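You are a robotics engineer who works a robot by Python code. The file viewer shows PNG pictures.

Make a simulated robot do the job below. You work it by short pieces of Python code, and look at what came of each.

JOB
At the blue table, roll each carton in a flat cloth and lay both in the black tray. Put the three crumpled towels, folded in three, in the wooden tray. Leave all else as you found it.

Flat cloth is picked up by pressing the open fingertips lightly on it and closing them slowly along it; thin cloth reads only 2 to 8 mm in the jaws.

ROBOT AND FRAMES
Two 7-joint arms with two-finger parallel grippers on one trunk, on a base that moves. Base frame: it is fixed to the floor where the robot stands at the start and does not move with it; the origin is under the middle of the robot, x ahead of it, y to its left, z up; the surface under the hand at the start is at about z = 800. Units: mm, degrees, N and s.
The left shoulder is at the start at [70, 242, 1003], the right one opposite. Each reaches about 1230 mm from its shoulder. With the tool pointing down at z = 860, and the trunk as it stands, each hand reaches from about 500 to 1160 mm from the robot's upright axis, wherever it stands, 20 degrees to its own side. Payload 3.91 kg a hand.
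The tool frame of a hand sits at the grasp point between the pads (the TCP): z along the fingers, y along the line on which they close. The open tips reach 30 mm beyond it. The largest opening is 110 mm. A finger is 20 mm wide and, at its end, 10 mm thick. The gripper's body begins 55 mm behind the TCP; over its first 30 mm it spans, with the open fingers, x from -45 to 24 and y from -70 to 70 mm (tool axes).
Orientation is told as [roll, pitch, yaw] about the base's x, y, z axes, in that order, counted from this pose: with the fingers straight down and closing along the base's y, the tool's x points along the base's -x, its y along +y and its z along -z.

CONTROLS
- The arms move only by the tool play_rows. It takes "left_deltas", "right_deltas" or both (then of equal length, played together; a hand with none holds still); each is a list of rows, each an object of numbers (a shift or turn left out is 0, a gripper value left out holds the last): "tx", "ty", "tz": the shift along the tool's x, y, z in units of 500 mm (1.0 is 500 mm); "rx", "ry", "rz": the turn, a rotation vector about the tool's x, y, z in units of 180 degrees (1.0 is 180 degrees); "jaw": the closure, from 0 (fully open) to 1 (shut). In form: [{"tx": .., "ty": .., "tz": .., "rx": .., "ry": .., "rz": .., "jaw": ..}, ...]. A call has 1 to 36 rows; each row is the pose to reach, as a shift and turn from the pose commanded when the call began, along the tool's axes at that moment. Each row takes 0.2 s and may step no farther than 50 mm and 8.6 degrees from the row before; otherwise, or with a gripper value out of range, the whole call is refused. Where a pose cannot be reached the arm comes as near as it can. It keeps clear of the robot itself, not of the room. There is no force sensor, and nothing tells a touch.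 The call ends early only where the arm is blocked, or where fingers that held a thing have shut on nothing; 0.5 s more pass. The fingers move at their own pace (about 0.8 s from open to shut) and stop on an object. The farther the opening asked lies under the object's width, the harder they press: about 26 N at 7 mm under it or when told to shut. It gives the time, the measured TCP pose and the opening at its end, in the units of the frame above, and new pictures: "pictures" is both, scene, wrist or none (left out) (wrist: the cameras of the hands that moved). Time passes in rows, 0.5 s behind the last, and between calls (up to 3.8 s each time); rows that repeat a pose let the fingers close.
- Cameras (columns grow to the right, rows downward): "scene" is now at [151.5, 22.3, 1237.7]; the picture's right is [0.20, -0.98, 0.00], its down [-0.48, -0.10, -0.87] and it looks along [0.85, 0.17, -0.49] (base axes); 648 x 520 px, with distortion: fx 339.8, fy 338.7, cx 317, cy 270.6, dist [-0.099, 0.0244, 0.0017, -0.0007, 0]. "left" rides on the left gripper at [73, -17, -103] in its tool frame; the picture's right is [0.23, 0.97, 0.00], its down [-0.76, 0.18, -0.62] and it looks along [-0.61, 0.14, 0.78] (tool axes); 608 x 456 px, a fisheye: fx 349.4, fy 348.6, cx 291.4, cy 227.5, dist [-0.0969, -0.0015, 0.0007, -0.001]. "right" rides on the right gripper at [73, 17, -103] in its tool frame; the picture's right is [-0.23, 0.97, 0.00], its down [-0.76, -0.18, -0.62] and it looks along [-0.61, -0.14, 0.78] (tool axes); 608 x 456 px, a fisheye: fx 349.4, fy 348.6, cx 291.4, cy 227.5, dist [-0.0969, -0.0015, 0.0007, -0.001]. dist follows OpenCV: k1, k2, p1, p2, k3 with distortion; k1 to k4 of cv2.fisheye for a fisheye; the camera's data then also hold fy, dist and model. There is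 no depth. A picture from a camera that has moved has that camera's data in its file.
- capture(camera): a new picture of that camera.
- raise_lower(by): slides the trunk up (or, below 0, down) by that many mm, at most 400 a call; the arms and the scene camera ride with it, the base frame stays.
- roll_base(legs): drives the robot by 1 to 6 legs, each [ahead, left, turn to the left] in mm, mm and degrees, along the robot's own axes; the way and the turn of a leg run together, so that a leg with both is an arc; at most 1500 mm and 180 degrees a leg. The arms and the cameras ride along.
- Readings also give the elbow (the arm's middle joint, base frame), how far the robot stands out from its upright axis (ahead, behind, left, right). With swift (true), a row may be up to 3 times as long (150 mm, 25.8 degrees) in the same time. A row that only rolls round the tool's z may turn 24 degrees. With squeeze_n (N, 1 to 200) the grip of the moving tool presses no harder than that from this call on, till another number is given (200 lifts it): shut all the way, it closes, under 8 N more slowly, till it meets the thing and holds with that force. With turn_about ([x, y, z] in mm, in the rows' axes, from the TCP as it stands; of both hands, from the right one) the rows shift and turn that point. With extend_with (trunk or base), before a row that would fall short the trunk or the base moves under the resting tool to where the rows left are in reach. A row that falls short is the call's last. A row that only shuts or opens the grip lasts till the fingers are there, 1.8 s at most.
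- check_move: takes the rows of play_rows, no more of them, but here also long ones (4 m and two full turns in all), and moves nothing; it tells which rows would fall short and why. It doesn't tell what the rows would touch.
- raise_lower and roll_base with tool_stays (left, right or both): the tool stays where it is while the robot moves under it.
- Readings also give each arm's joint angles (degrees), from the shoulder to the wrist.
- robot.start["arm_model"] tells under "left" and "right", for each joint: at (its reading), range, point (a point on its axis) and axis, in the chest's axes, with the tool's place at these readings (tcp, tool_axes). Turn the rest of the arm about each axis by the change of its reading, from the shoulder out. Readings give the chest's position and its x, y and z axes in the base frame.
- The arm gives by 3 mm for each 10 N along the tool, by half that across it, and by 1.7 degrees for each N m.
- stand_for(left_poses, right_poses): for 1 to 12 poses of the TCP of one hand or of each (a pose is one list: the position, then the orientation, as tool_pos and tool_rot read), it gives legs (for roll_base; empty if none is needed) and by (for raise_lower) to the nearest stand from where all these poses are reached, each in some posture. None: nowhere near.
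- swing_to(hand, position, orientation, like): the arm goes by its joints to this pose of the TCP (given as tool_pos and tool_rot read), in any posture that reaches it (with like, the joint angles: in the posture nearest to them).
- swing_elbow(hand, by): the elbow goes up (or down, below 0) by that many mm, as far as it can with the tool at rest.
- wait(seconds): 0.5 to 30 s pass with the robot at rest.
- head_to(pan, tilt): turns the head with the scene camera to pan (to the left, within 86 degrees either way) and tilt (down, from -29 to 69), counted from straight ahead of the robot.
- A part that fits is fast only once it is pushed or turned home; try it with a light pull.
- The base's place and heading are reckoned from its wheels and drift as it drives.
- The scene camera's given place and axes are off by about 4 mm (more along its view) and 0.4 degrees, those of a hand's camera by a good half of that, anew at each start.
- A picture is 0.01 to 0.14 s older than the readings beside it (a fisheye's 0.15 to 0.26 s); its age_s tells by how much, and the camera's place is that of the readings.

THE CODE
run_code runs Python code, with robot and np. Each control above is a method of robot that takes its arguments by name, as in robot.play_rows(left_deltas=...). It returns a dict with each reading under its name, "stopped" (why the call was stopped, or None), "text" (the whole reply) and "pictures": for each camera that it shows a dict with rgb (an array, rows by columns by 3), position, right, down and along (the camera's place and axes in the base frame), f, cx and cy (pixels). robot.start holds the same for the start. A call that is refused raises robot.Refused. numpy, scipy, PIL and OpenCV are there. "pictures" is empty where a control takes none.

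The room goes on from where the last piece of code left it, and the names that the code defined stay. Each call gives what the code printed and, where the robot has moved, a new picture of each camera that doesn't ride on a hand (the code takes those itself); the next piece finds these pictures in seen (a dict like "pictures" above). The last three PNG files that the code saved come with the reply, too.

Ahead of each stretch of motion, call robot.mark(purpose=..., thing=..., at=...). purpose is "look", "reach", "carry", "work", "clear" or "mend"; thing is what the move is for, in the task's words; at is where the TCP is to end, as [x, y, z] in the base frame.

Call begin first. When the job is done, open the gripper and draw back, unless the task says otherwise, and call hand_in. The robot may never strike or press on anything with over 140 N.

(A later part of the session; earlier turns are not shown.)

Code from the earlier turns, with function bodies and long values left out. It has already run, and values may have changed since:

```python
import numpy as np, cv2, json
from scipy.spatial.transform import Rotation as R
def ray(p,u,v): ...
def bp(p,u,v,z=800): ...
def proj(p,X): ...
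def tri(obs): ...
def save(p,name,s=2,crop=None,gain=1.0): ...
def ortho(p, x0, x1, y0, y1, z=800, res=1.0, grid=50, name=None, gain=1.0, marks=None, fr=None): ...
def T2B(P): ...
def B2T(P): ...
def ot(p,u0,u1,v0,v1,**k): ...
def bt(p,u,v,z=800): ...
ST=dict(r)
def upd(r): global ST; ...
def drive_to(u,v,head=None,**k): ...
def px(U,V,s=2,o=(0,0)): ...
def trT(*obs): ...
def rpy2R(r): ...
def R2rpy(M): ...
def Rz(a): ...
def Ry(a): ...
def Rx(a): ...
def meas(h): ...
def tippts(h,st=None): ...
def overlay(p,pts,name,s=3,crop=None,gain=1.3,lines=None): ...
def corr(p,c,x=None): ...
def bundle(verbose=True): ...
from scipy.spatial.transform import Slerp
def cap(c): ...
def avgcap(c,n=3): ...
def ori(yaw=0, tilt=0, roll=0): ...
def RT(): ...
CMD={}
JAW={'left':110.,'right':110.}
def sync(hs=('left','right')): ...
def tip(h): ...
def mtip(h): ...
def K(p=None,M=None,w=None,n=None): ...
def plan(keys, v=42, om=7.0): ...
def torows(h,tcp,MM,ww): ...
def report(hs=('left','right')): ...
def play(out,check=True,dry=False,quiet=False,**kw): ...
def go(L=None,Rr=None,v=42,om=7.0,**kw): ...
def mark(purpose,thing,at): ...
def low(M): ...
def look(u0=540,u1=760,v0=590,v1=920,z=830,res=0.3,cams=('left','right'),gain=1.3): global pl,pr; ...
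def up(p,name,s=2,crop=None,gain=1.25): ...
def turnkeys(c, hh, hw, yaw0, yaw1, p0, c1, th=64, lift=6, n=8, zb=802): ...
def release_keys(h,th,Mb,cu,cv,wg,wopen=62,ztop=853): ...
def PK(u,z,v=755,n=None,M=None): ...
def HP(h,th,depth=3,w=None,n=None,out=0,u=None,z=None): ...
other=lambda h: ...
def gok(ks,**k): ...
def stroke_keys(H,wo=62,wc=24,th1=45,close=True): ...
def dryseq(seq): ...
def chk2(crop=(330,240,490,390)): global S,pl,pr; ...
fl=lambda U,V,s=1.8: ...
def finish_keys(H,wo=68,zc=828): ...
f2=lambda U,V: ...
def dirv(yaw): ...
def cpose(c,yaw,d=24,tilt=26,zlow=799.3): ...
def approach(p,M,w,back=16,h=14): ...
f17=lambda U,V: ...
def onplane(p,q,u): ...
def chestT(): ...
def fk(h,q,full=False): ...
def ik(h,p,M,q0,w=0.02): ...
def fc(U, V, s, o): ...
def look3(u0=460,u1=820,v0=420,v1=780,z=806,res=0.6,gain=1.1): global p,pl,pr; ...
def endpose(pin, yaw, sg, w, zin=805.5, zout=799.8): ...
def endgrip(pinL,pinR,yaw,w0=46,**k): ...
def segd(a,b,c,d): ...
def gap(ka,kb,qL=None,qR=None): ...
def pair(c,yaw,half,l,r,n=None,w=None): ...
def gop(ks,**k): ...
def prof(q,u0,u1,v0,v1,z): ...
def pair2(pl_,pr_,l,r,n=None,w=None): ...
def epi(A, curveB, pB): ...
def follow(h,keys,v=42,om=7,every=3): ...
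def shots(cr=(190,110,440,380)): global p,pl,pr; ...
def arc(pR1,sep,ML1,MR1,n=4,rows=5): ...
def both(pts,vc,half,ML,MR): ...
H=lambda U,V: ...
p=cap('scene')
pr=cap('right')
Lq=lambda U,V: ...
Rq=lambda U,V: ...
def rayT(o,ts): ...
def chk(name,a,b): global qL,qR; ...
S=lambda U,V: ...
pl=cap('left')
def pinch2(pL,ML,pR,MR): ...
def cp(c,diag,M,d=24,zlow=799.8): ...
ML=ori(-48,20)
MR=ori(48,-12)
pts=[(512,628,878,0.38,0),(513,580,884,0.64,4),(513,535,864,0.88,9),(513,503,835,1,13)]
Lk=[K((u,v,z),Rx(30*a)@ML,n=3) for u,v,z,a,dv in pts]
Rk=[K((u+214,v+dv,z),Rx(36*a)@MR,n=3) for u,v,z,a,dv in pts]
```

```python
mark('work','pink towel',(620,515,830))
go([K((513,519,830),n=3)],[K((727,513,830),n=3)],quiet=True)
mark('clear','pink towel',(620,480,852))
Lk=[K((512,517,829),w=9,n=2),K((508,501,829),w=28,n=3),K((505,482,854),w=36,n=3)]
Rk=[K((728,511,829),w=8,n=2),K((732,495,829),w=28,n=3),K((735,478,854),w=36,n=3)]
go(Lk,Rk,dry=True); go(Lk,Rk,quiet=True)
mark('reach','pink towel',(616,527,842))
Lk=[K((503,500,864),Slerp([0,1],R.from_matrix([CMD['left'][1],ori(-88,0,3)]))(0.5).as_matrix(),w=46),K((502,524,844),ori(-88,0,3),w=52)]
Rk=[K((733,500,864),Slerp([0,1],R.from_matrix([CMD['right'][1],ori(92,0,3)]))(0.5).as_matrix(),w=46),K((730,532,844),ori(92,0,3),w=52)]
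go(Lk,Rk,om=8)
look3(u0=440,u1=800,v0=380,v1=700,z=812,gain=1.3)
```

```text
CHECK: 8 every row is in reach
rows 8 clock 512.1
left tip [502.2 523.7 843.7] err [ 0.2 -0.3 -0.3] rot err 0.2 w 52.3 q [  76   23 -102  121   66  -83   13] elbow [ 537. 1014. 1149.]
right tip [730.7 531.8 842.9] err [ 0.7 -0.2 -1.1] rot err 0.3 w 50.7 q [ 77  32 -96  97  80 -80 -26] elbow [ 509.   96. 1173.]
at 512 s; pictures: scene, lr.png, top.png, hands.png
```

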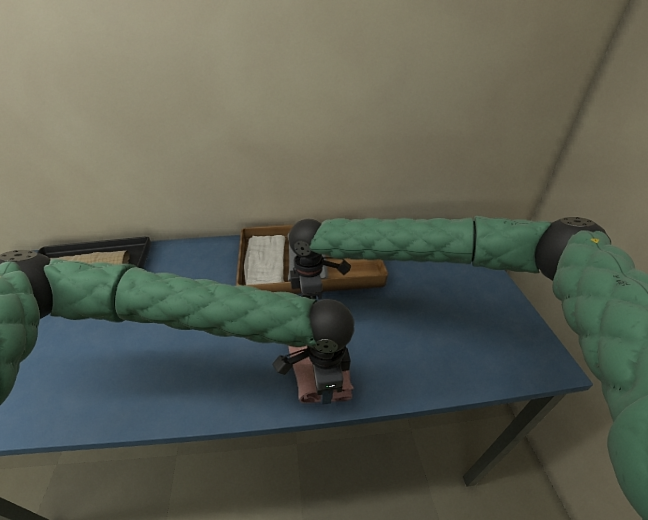

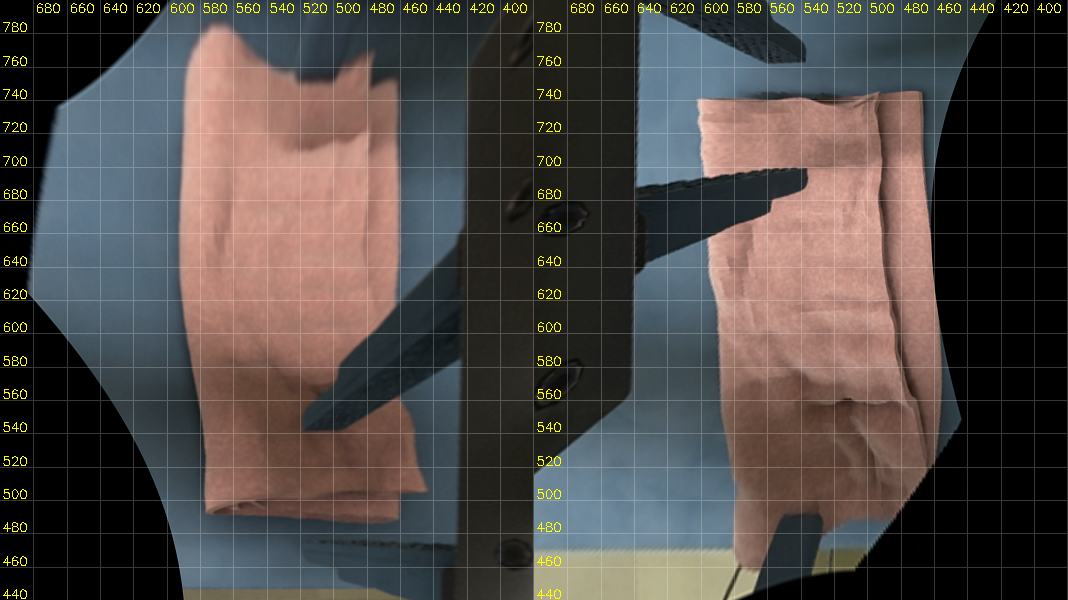

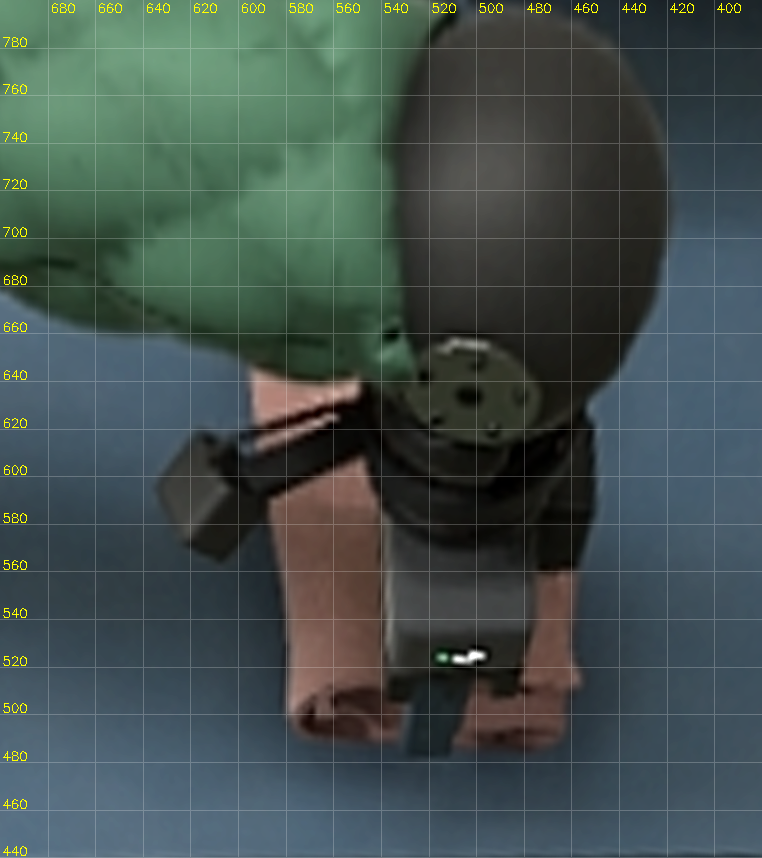

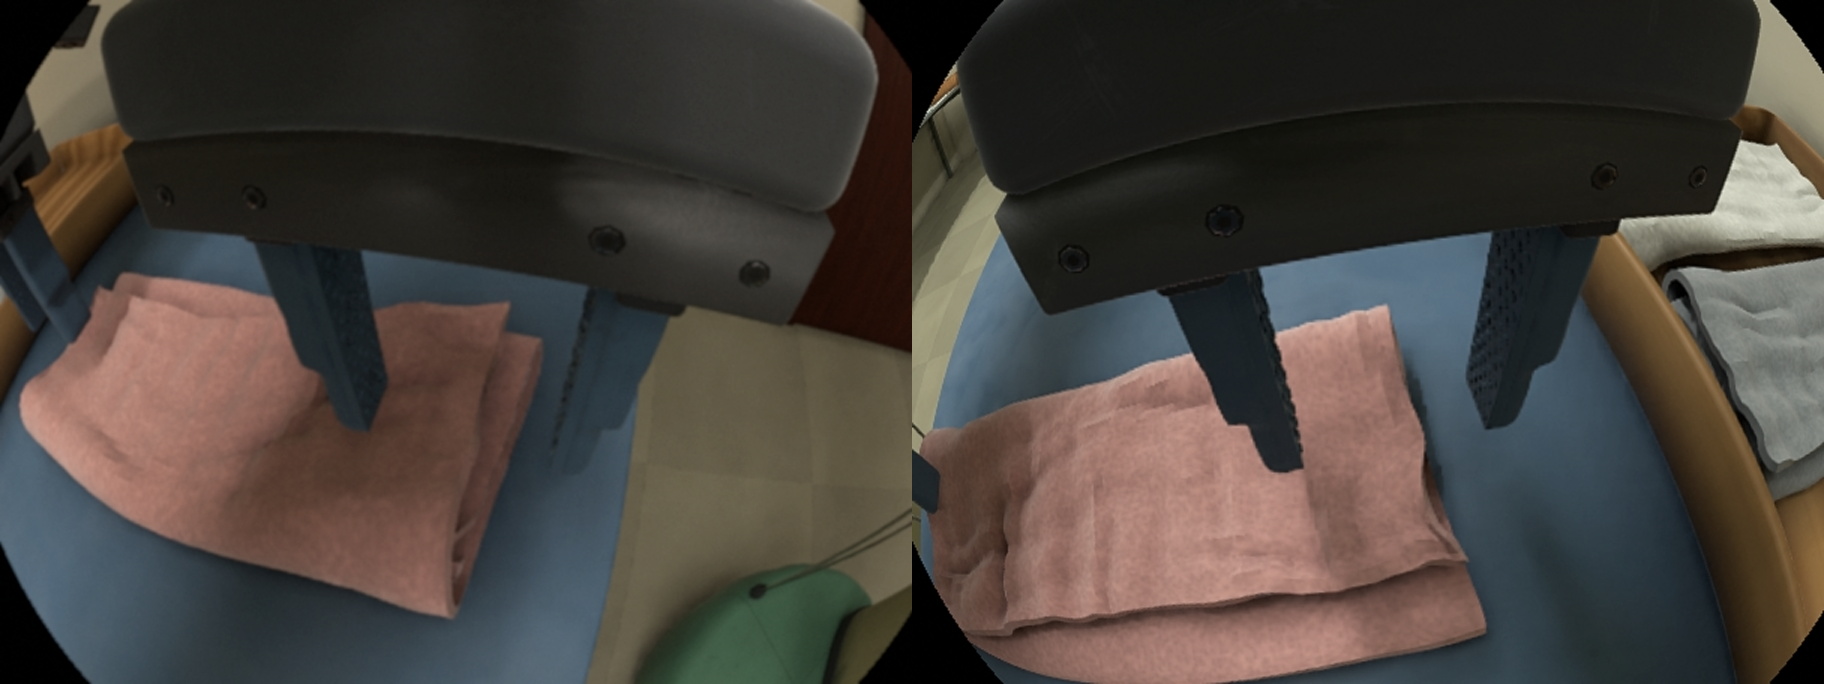

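```python
def endgrip2(spec,w0=52,**k):
    sync(); ks={}
    for h,(pin,yaw,sg) in spec.items():
        p0,M0=endpose(pin,yaw,sg,w0,**k); ks[h]=[K(p0+[0,0,8],M0,w=w0,n=3),K(p0,M0,n=3),K(n=1)]
    gok(ks)
    for h,(pin,yaw,sg) in spec.items():
        ks[h]=[]
        for w in np.linspace(w0,14,7)[1:]:
            p0,M0=endpose(pin,yaw,sg,w,**k); ks[h].append(K(p0,M0,w=w,n=1))
        ks[h]+=[K(w=0,n=2),K(n=1)]
    gok(ks,squeeze_n=200)
endgrip2({'left':((533,520),-88,-1),'right':((702,531),92,-1)},w0=52,zin=806,zout=799.0)
look3(u0=440,u1=800,v0=380,v1=700,z=812,gain=1.3)
```

```text
rows 7 clock 513.6
left tip [507.3 518.8 805.5] err [ 0.1 -0.3  2.4] rot err 0.4 w 52.3 q [  74   22 -104  119   59  -82   14] elbow [ 533. 1006. 1128.]
right tip [727.6 531.5 805.9] err [-0.2 -0.4  2.8] rot err 0.3 w 50.8 q [ 75  31 -97  94  82 -80 -28] elbow [ 508.  106. 1154.]
rows 9 clock 515.6
left tip [525.7 519.4 806.4] err [-0.6 -0.4  2.4] rot err 0.1 w 9.9 q [  74   22 -107  121   49  -84   18] elbow [ 536. 1000. 1132.]
right tip [709.1 531.7 807.2] err [0.4 0.4 3.2] rot err 0.4 w 13.7 q [ 74  29 -95  90  90 -85 -31] elbow [ 512.  116. 1145.]
at 516 s; pictures: scene, lr.png, top.png, hands.png
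```

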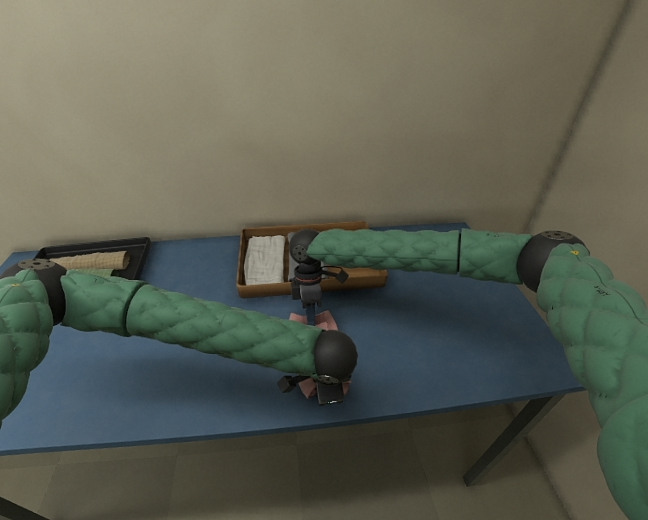

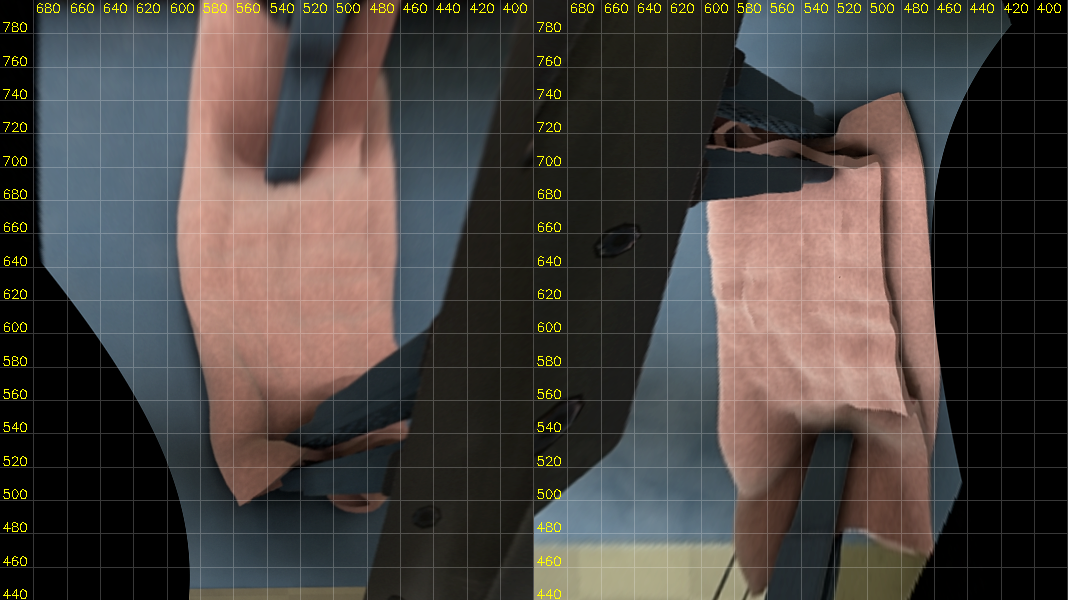

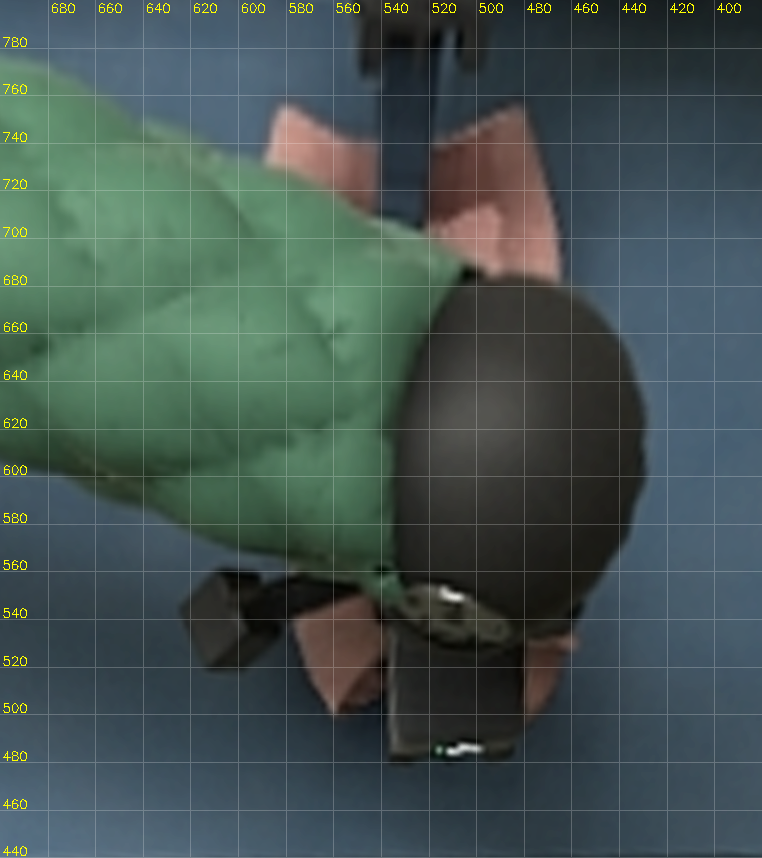

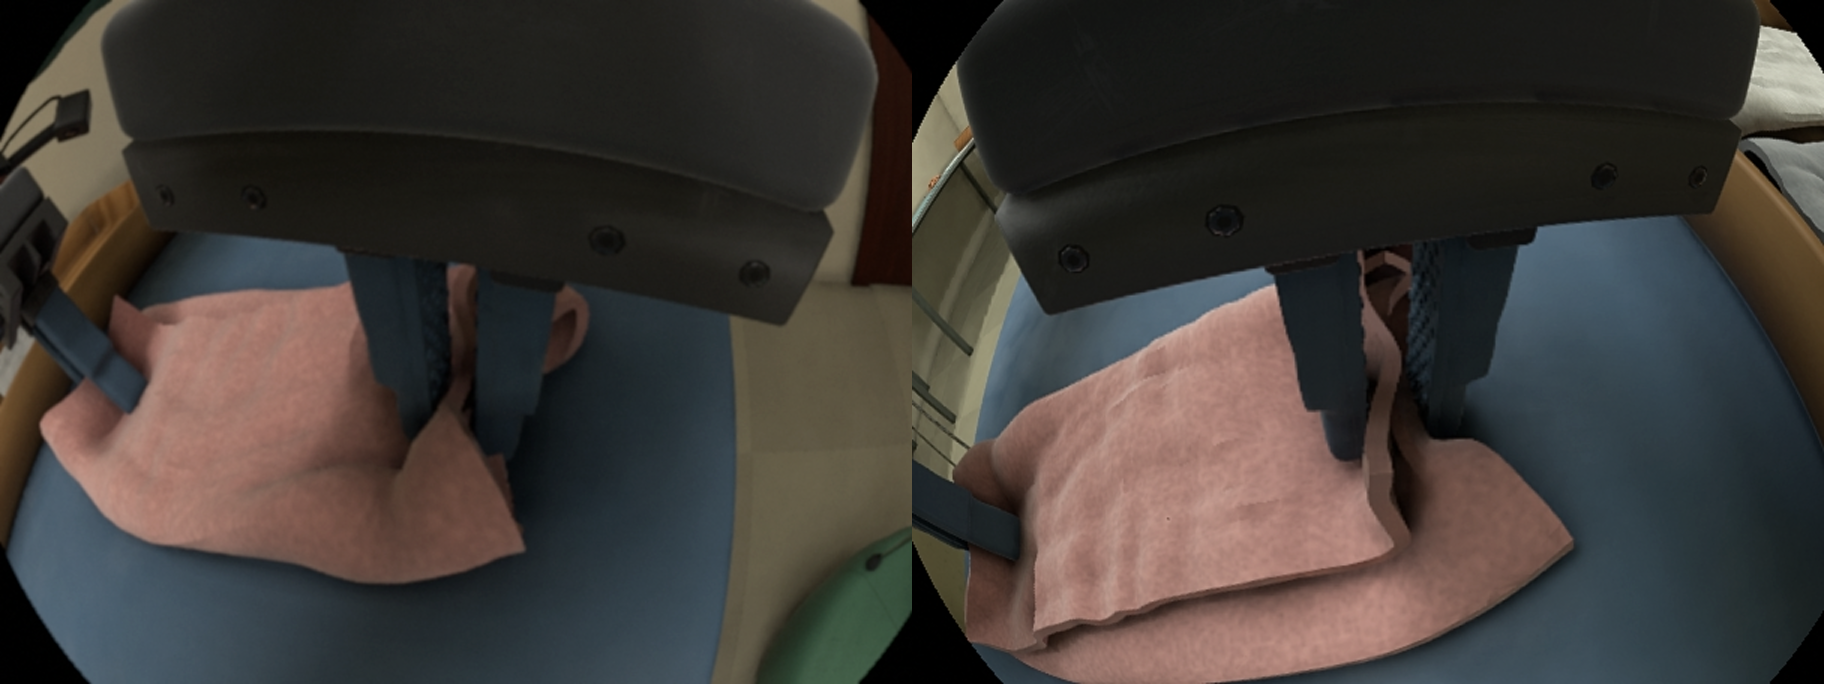

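```python
def pr3(u,v,z,dv,l,r,n=None,half=91.7): return K(np.array([u-half,v-dv,z]),ori(*l),None,n),K(np.array([u+half,v+dv,z]),ori(*r),None,n)
print(gap(*pr3(985,374,825,0,(-90,14,9),(90,10,-17)),qL=[70,0,-83,57,66,-73,-32],qR=[79,19,-98,41,89,-57,-66]))
mark('carry','pink towel',(985,374,815))
ks=[pr3(620,525,850,6,(-88,0,16),(92,0,16),n=4),pr3(720,480,912,4,(-89,5,14),(91,3,4)),pr3(900,400,922,1,(-90,12,12),(90,8,-13)),pr3(984,374,875,0,(-90,14,11),(90,10,-19),n=5)]
gop(ks,v=36,om=6,dry=True); gop(ks,v=36,om=6)
look3(u0=800,u1=1180,v0=240,v1=560,z=815,gain=1.3)
save(p,'top.png',8,crop=(290,180,410,300),gain=1.6)
```

```text
([(102, 'body', 'body'), (132, 'body', 'hand'), (133, 'hand', 'body'), (133, 'hand', 'fore')], array([ 551.,  818., 1088.]), array([ 551.,  193., 1163.]))
CHECK: 19 every row is in reach
rows 19 clock 520.0
left tip [892.9 373.3 874.9] err [ 0.6 -0.7 -0.1] rot err 0.2 w 9.2 q [ 77   5 -91  66  75 -65 -25] elbow [ 571.  848. 1161.]
right tip [1073.7  372.4  876. ] err [-2.  -1.6  1. ] rot err 0.4 w 10.4 q [ 78  26 -87  53  81 -59 -61] elbow [ 532.  146. 1174.]
at 520 s; pictures: scene, lr.png, hands.png, top.png
```

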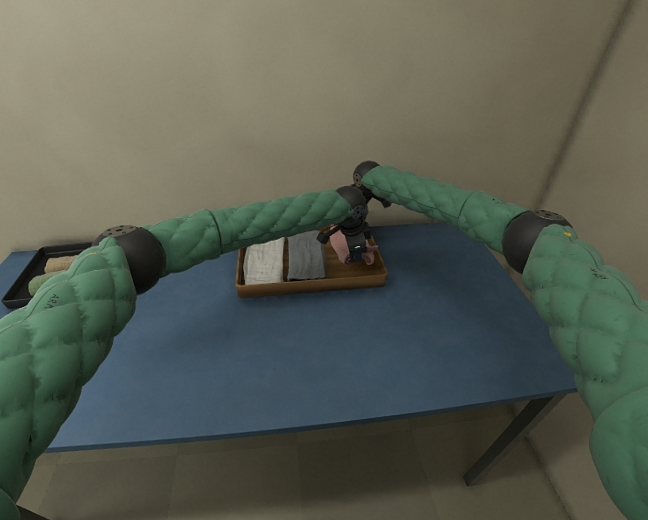

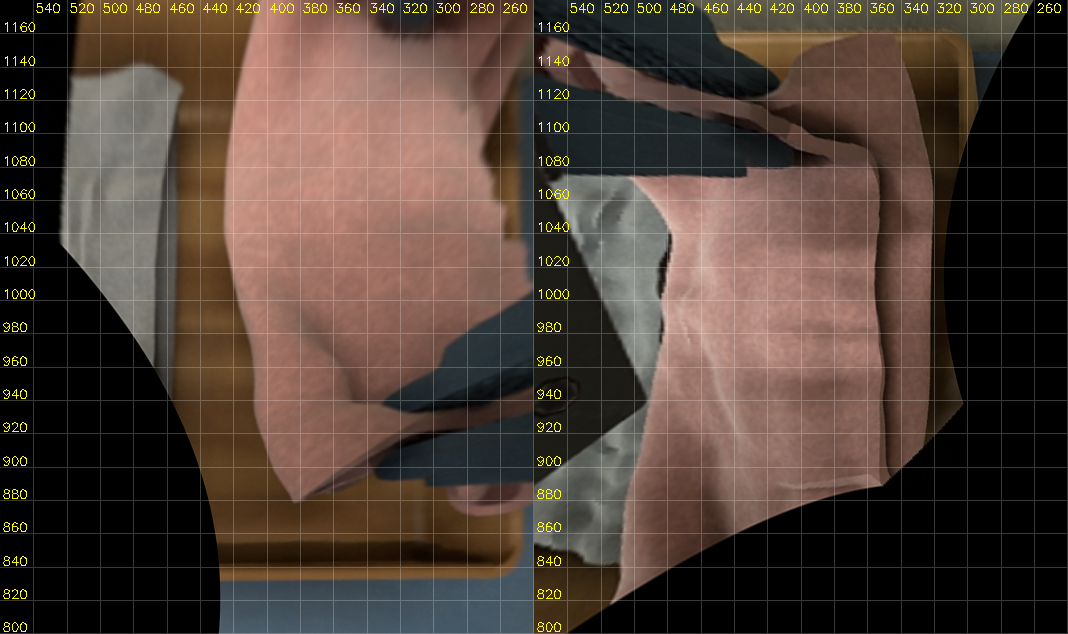

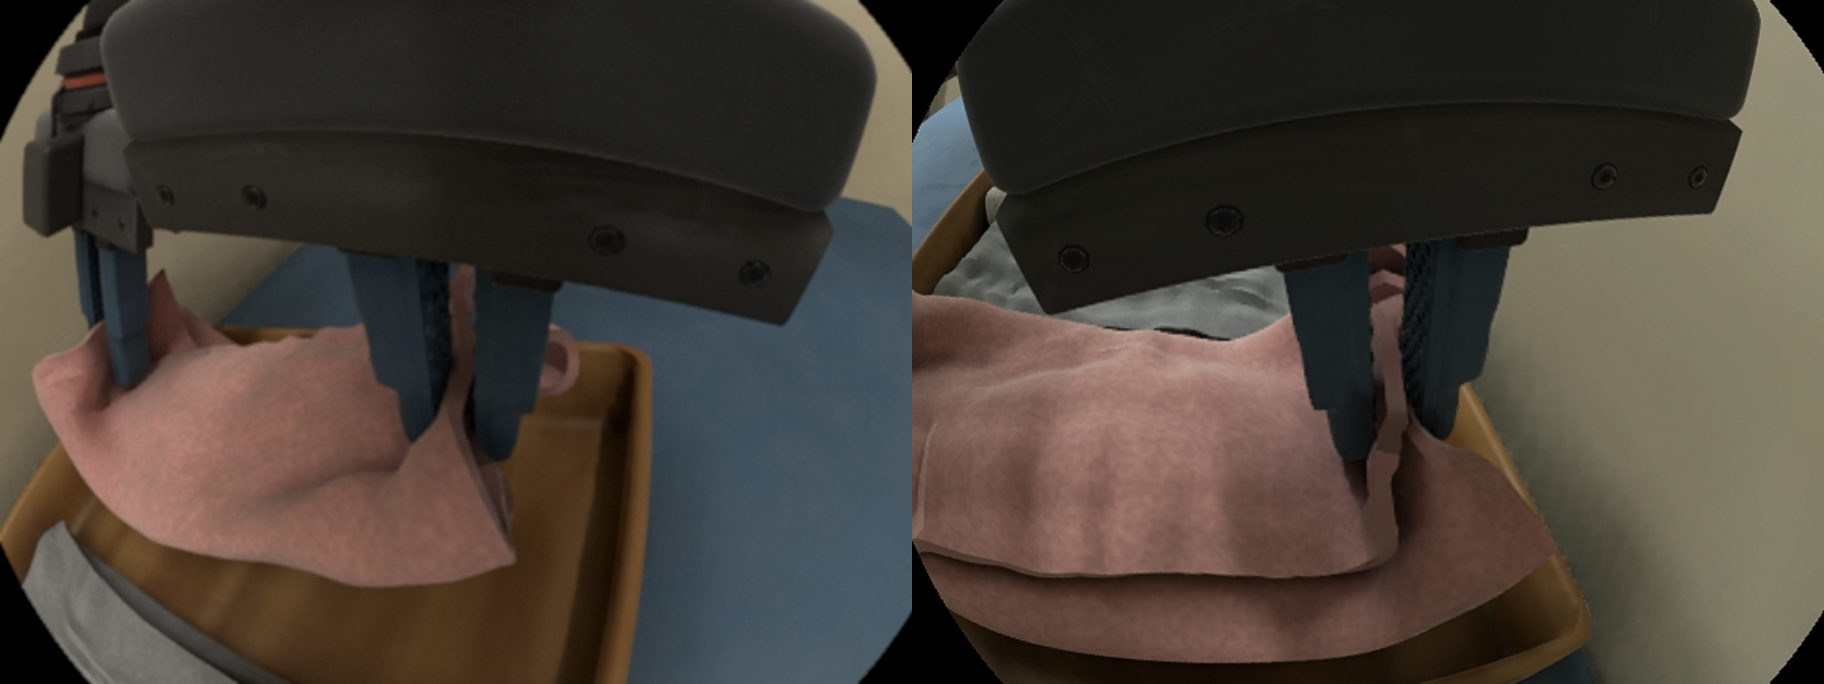

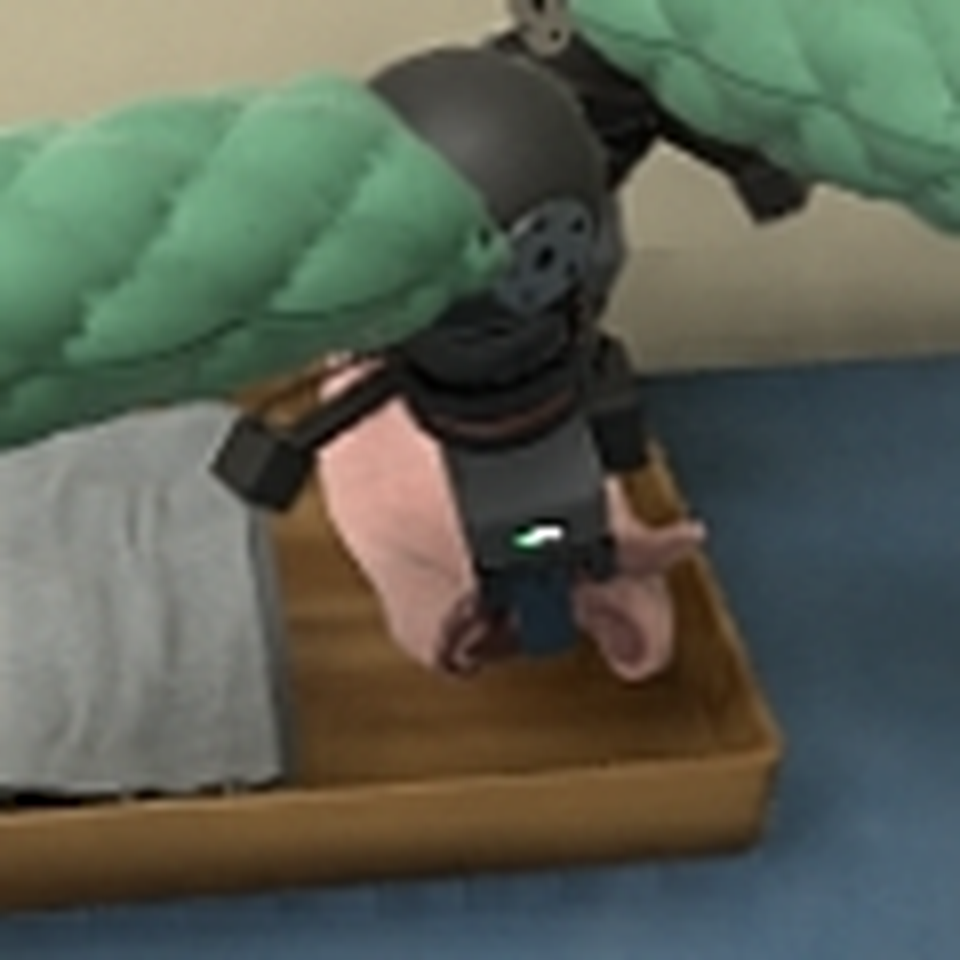

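```python
gop([pr3(985,372,846,0,(-90,13,10),(90,8,-18),n=3),pr3(985,381,826,0,(-90,10,9),(90,5,-17),n=4)],quiet=True)
mark('clear','pink towel',(960,380,895))
go([K((885,381,826),w=26,n=4),K((882,381,850),w=28,n=3),K((866,398,897),ori(-88,16,9),w=30,n=3)],
   [K((1088,381,827),w=30,n=4),K((1095,381,850),w=32,n=3),K((1066,360,902),ori(90,14,-20),w=32,n=3)])
look3(u0=800,u1=1180,v0=240,v1=560,z=820,gain=1.3)
save(p,'top.png',8,crop=(290,180,410,300),gain=1.6)
```

```text
rows 10 clock 524.4
left tip [865.7 397.7 896.9] err [-0.3 -0.3 -0.1] rot err 0.3 w 29.1 q [ 78  10 -90  74  76 -66 -21] elbow [ 569.  891. 1166.]
right tip [1065.   359.   903.6] err [-1.  -1.   1.6] rot err 0.5 w 30.6 q [ 77  30 -84  57  83 -59 -61] elbow [ 519.  115. 1177.]
at 524 s; pictures: scene, lr.png, hands.png, top.png
```

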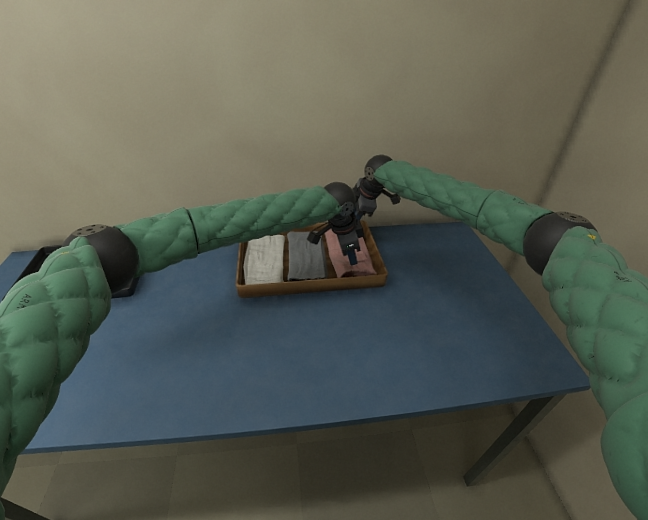

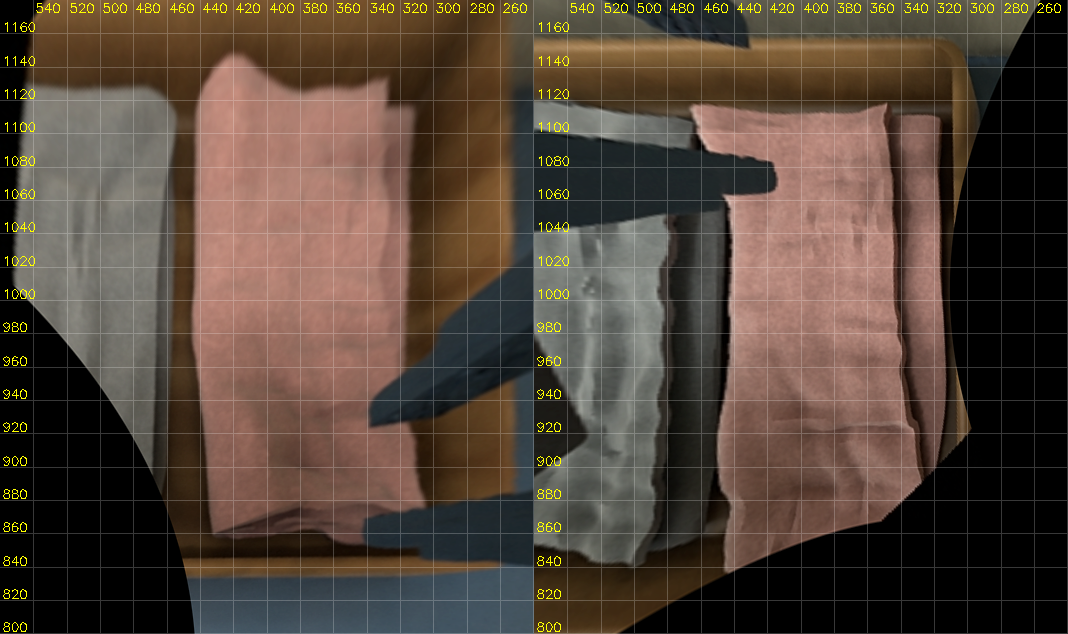

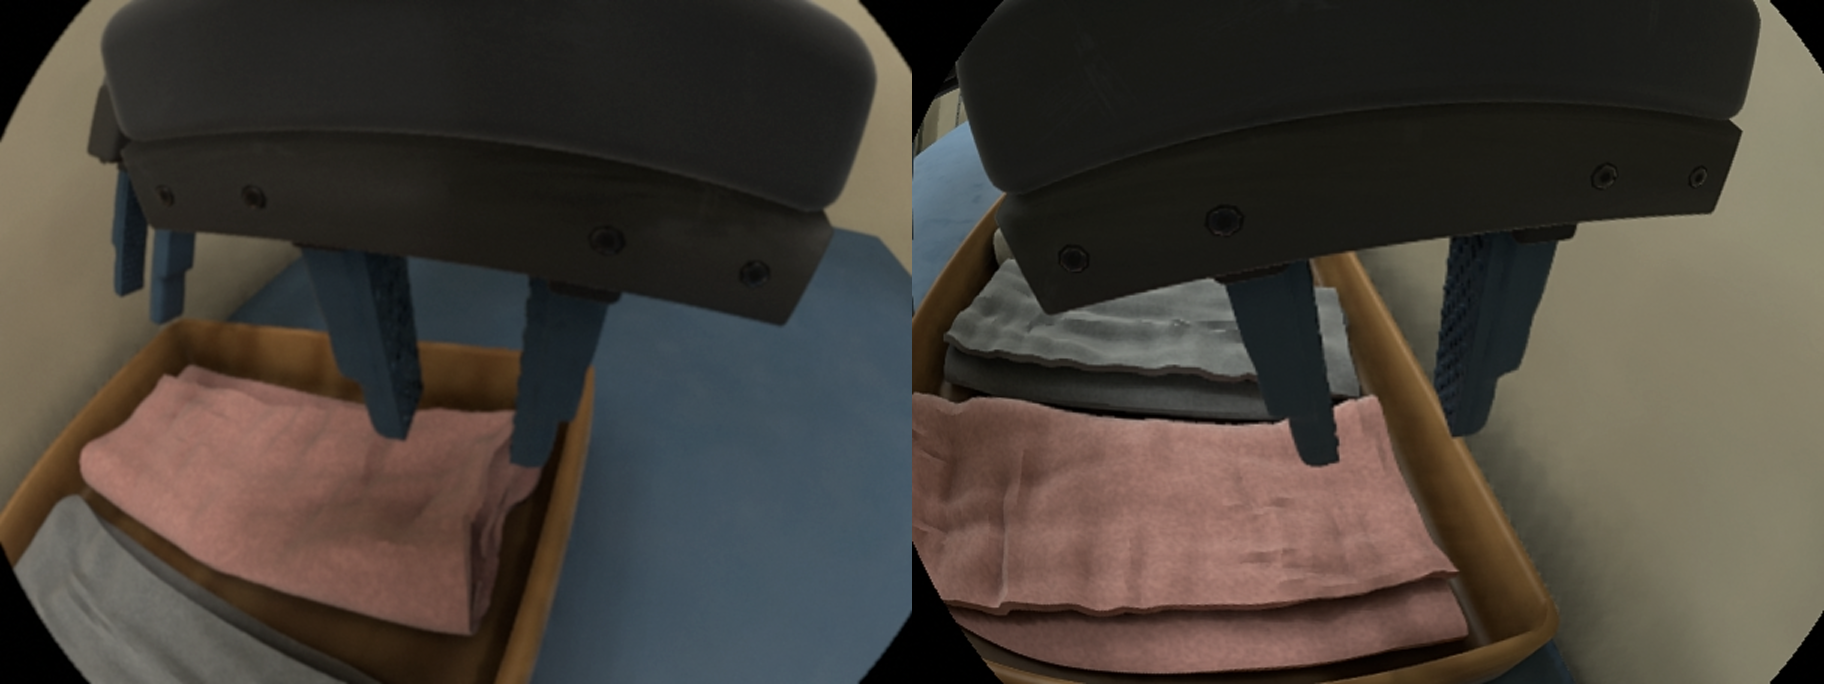

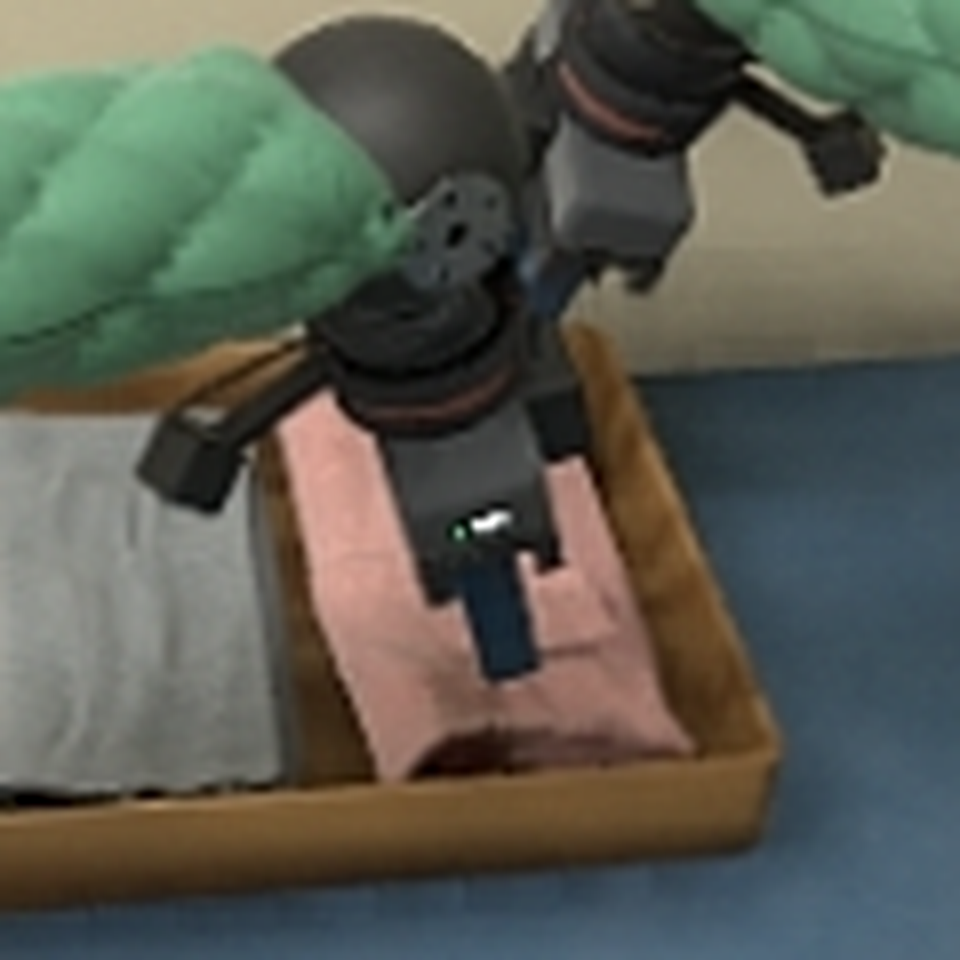

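```python
up(pl,'l.png',7,crop=(270,255,390,440),gain=1.8)
S=lambda U,V:(p,px(U,V,8,(290,180)))
e=[fl(*q,1.5) for q in [(470,632),(470,580),(470,530),(478,480),(495,440),(512,412)]]
for q in [(420,762),(450,738),(490,726),(540,735),(600,738),(690,745)]: print(epi(S(*q),e,pl))
print('far fold top',trT((pl,fl(84,450,1.5)),(pr,fl(1377-912,397,1.5))))
print('far flap corner',trT((pl,fl(165,375,1.5)),(pr,fl(1457-912,572,1.5))))
```

```text
(array([860., 425., 841.]), [0.0, 0.0])
(array([863., 414., 850.]), [0.0, 0.0])
(array([867., 398., 850.]), [0.0, 0.0])
(array([873., 378., 839.]), [0.1, 0.1])
(array([876., 354., 833.]), [0.1, 0.1])
(array([875., 318., 826.]), [0.1, 0.1])
far fold top (array([1099.6,  433.2,  845.7]), [1.2, 1.2])
far flap corner (array([1108.7,  341.2,  832.9]), [0.4, 0.4])
at 524 s; pictures: l.png
```

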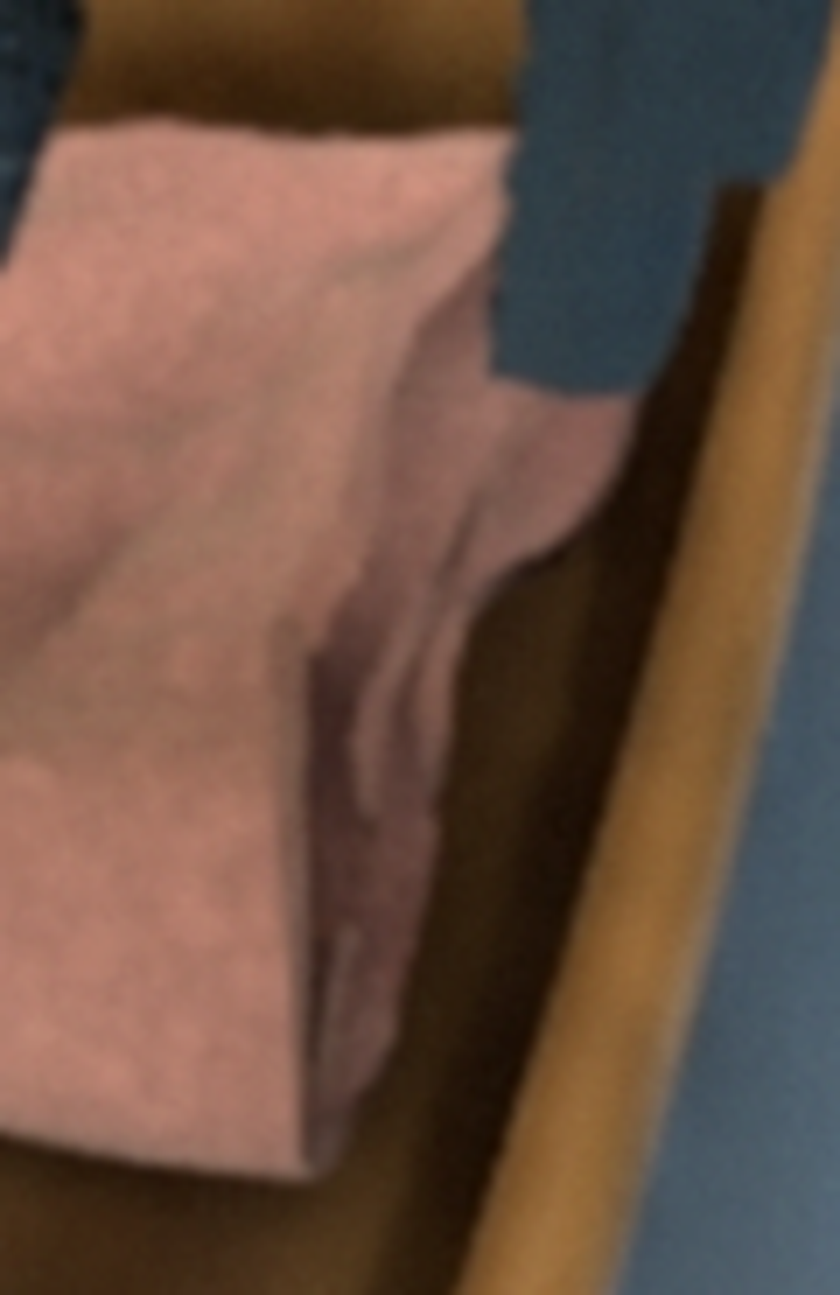

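```python
mark('work','pink towel',(985,415,826))
go([K((882,400,860),ori(-90,12,6),w=14,n=3),K((878,408,834),ori(-90,8,5),n=3),K((877,415,825),n=2),K(n=1),K((877,417,868),n=3)],
   [K((1086,412,862),ori(90,8,-18),w=14,n=3),K((1090,420,836),ori(90,5,-17),n=3),K((1091,425,828),n=2),K(n=1),K((1087,422,870),n=3)])
mark('clear','pink towel',(660,590,1000))
Lk=[K((840,480,930),ori(-85,16,6),w=45),K((730,700,990),ori(-70,22,0),w=85),K((660,830,1010),ori(-55,25,0),w=110)]
Rk=[K((1040,370,935),ori(85,14,-16),w=45),K((860,300,995),ori(70,22,-6),w=85),K((680,290,1010),ori(55,25,0),w=110)]
go(Lk,Rk,dry=True); go(Lk,Rk)
p=avgcap('scene',6); pl=avgcap('left',3); pr=avgcap('right',3)
save(p,'s.png',7,crop=(228,212,398,305),gain=1.3)
ot(p,810,1170,260,770,z=826,res=0.5,grid=50,name='top.png',gain=1.3)
save(p,'b.png',7,crop=(0,228,160,315),gain=1.5)
```

```text
rows 12 clock 527.2
left tip [876.6 417.1 867.1] err [-0.4  0.1 -0.9] rot err 0.2 w 13.5 q [ 78   7 -92  67  79 -73 -29] elbow [ 571.  864. 1166.]
right tip [1086.4  421.   871.2] err [-0.6 -1.   1.2] rot err 0.3 w 14.6 q [ 79  19 -90  46  80 -62 -60] elbow [ 555.  209. 1181.]
CHECK: 15 every row is in reach
rows 15 clock 531.3
left tip [ 658.5  830.5 1010.4] err [-1.5  0.5  0.4] rot err 0.2 w 110.0 q [ 75  65 -81 123  81 -65   3] elbow [ 298. 1309. 1219.]
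right tip [ 677.2  289.6 1010.5] err [-2.8 -0.4  0.5] rot err 0.3 w 110.0 q [ 77  69 -82 119  86 -63  -6] elbow [ 263. -142. 1234.]
at 531 s; pictures: scene, s.png, top.png, b.png
```

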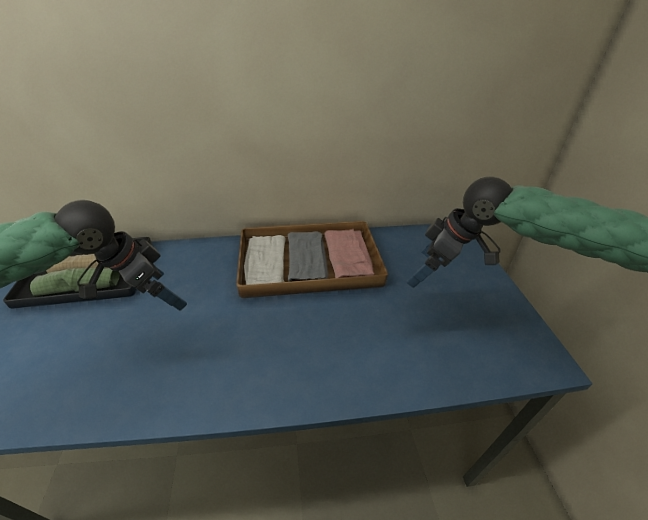

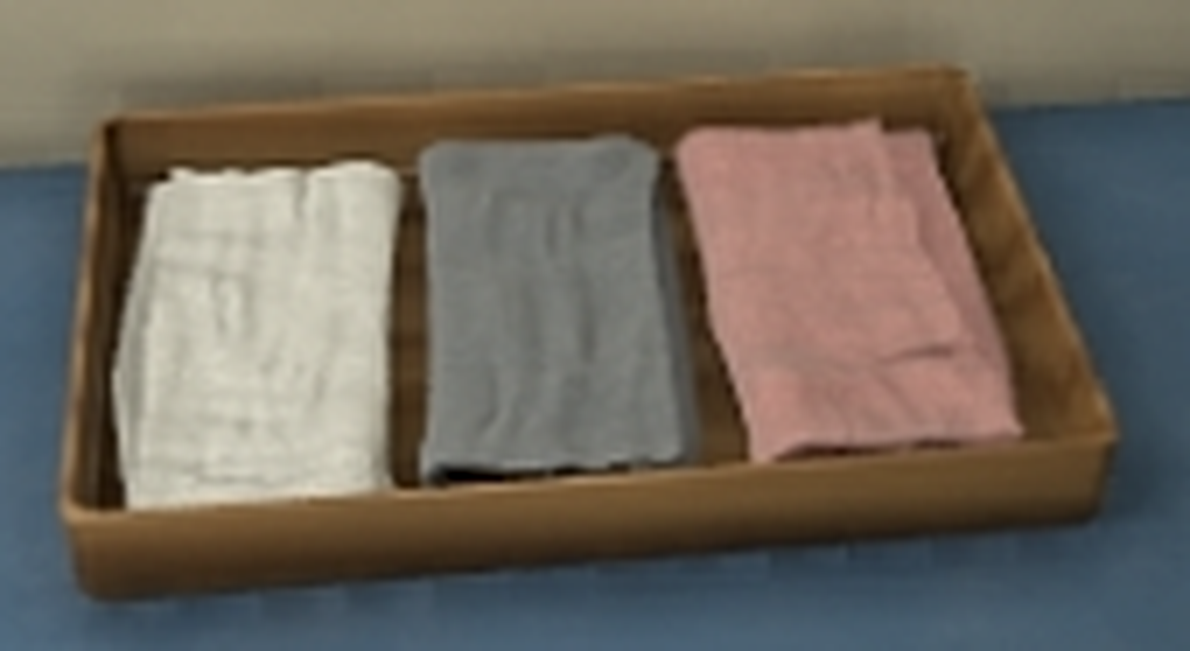

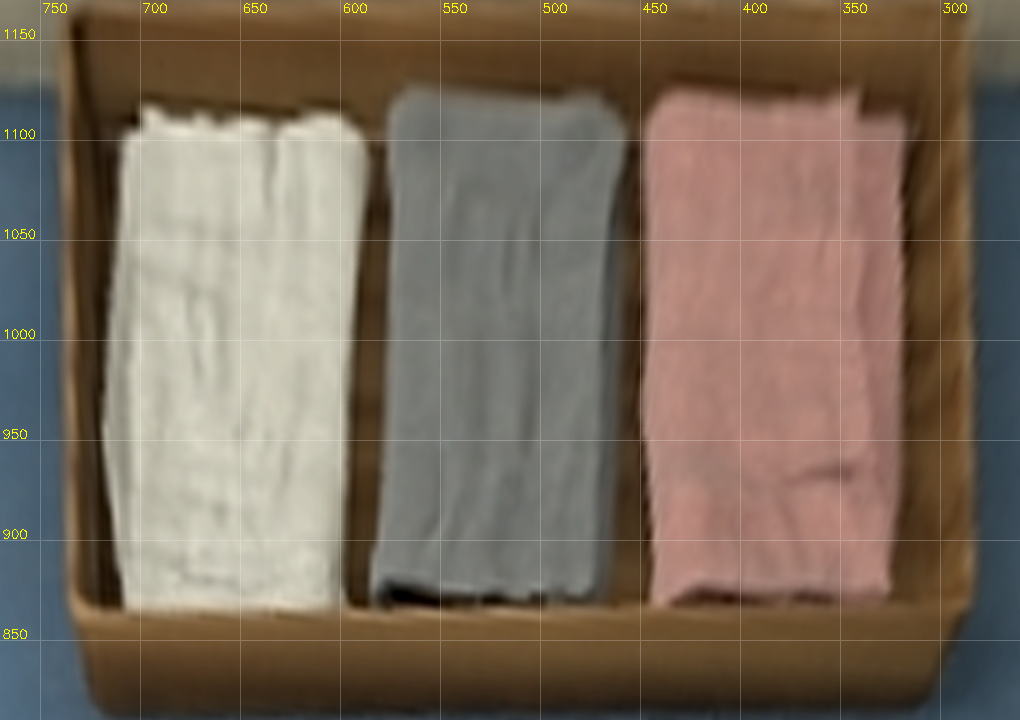

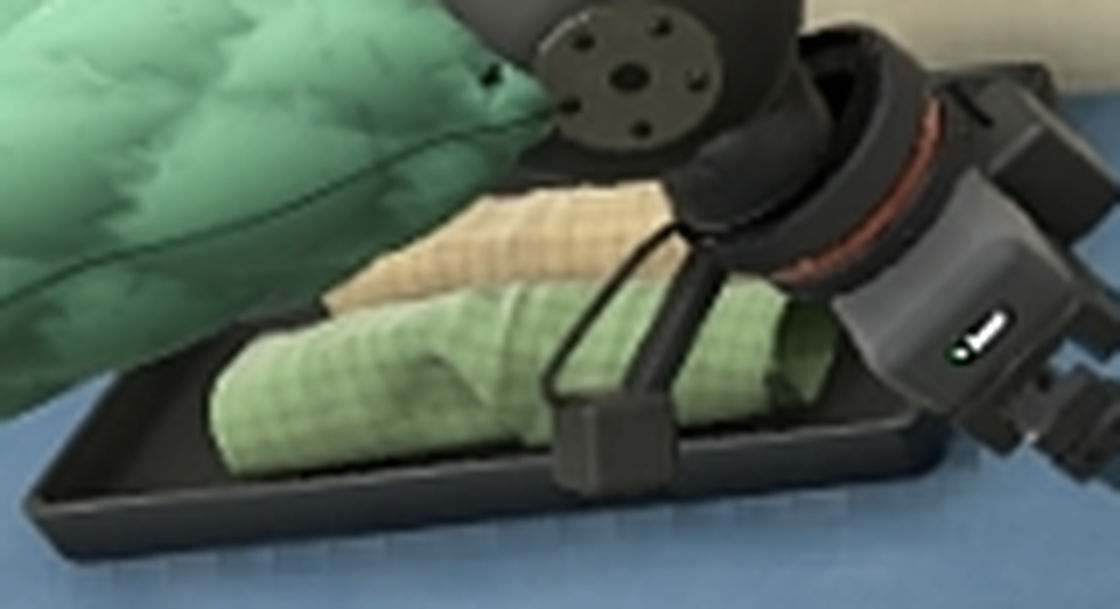

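```python
up(pl,'l.png',2,gain=1.3); up(pr,'r.png',2,gain=1.3)
report()
```

```text
left tip [ 658.5  830.5 1010.4] err [-1.5  0.5  0.4] rot err 0.2 w 110.0 q [ 75  65 -81 123  81 -65   3] elbow [ 298. 1309. 1219.]
right tip [ 677.2  289.6 1010.5] err [-2.8 -0.4  0.5] rot err 0.3 w 110.0 q [ 77  69 -82 119  86 -63  -6] elbow [ 263. -142. 1234.]
at 531 s; pictures: l.png, r.png
```

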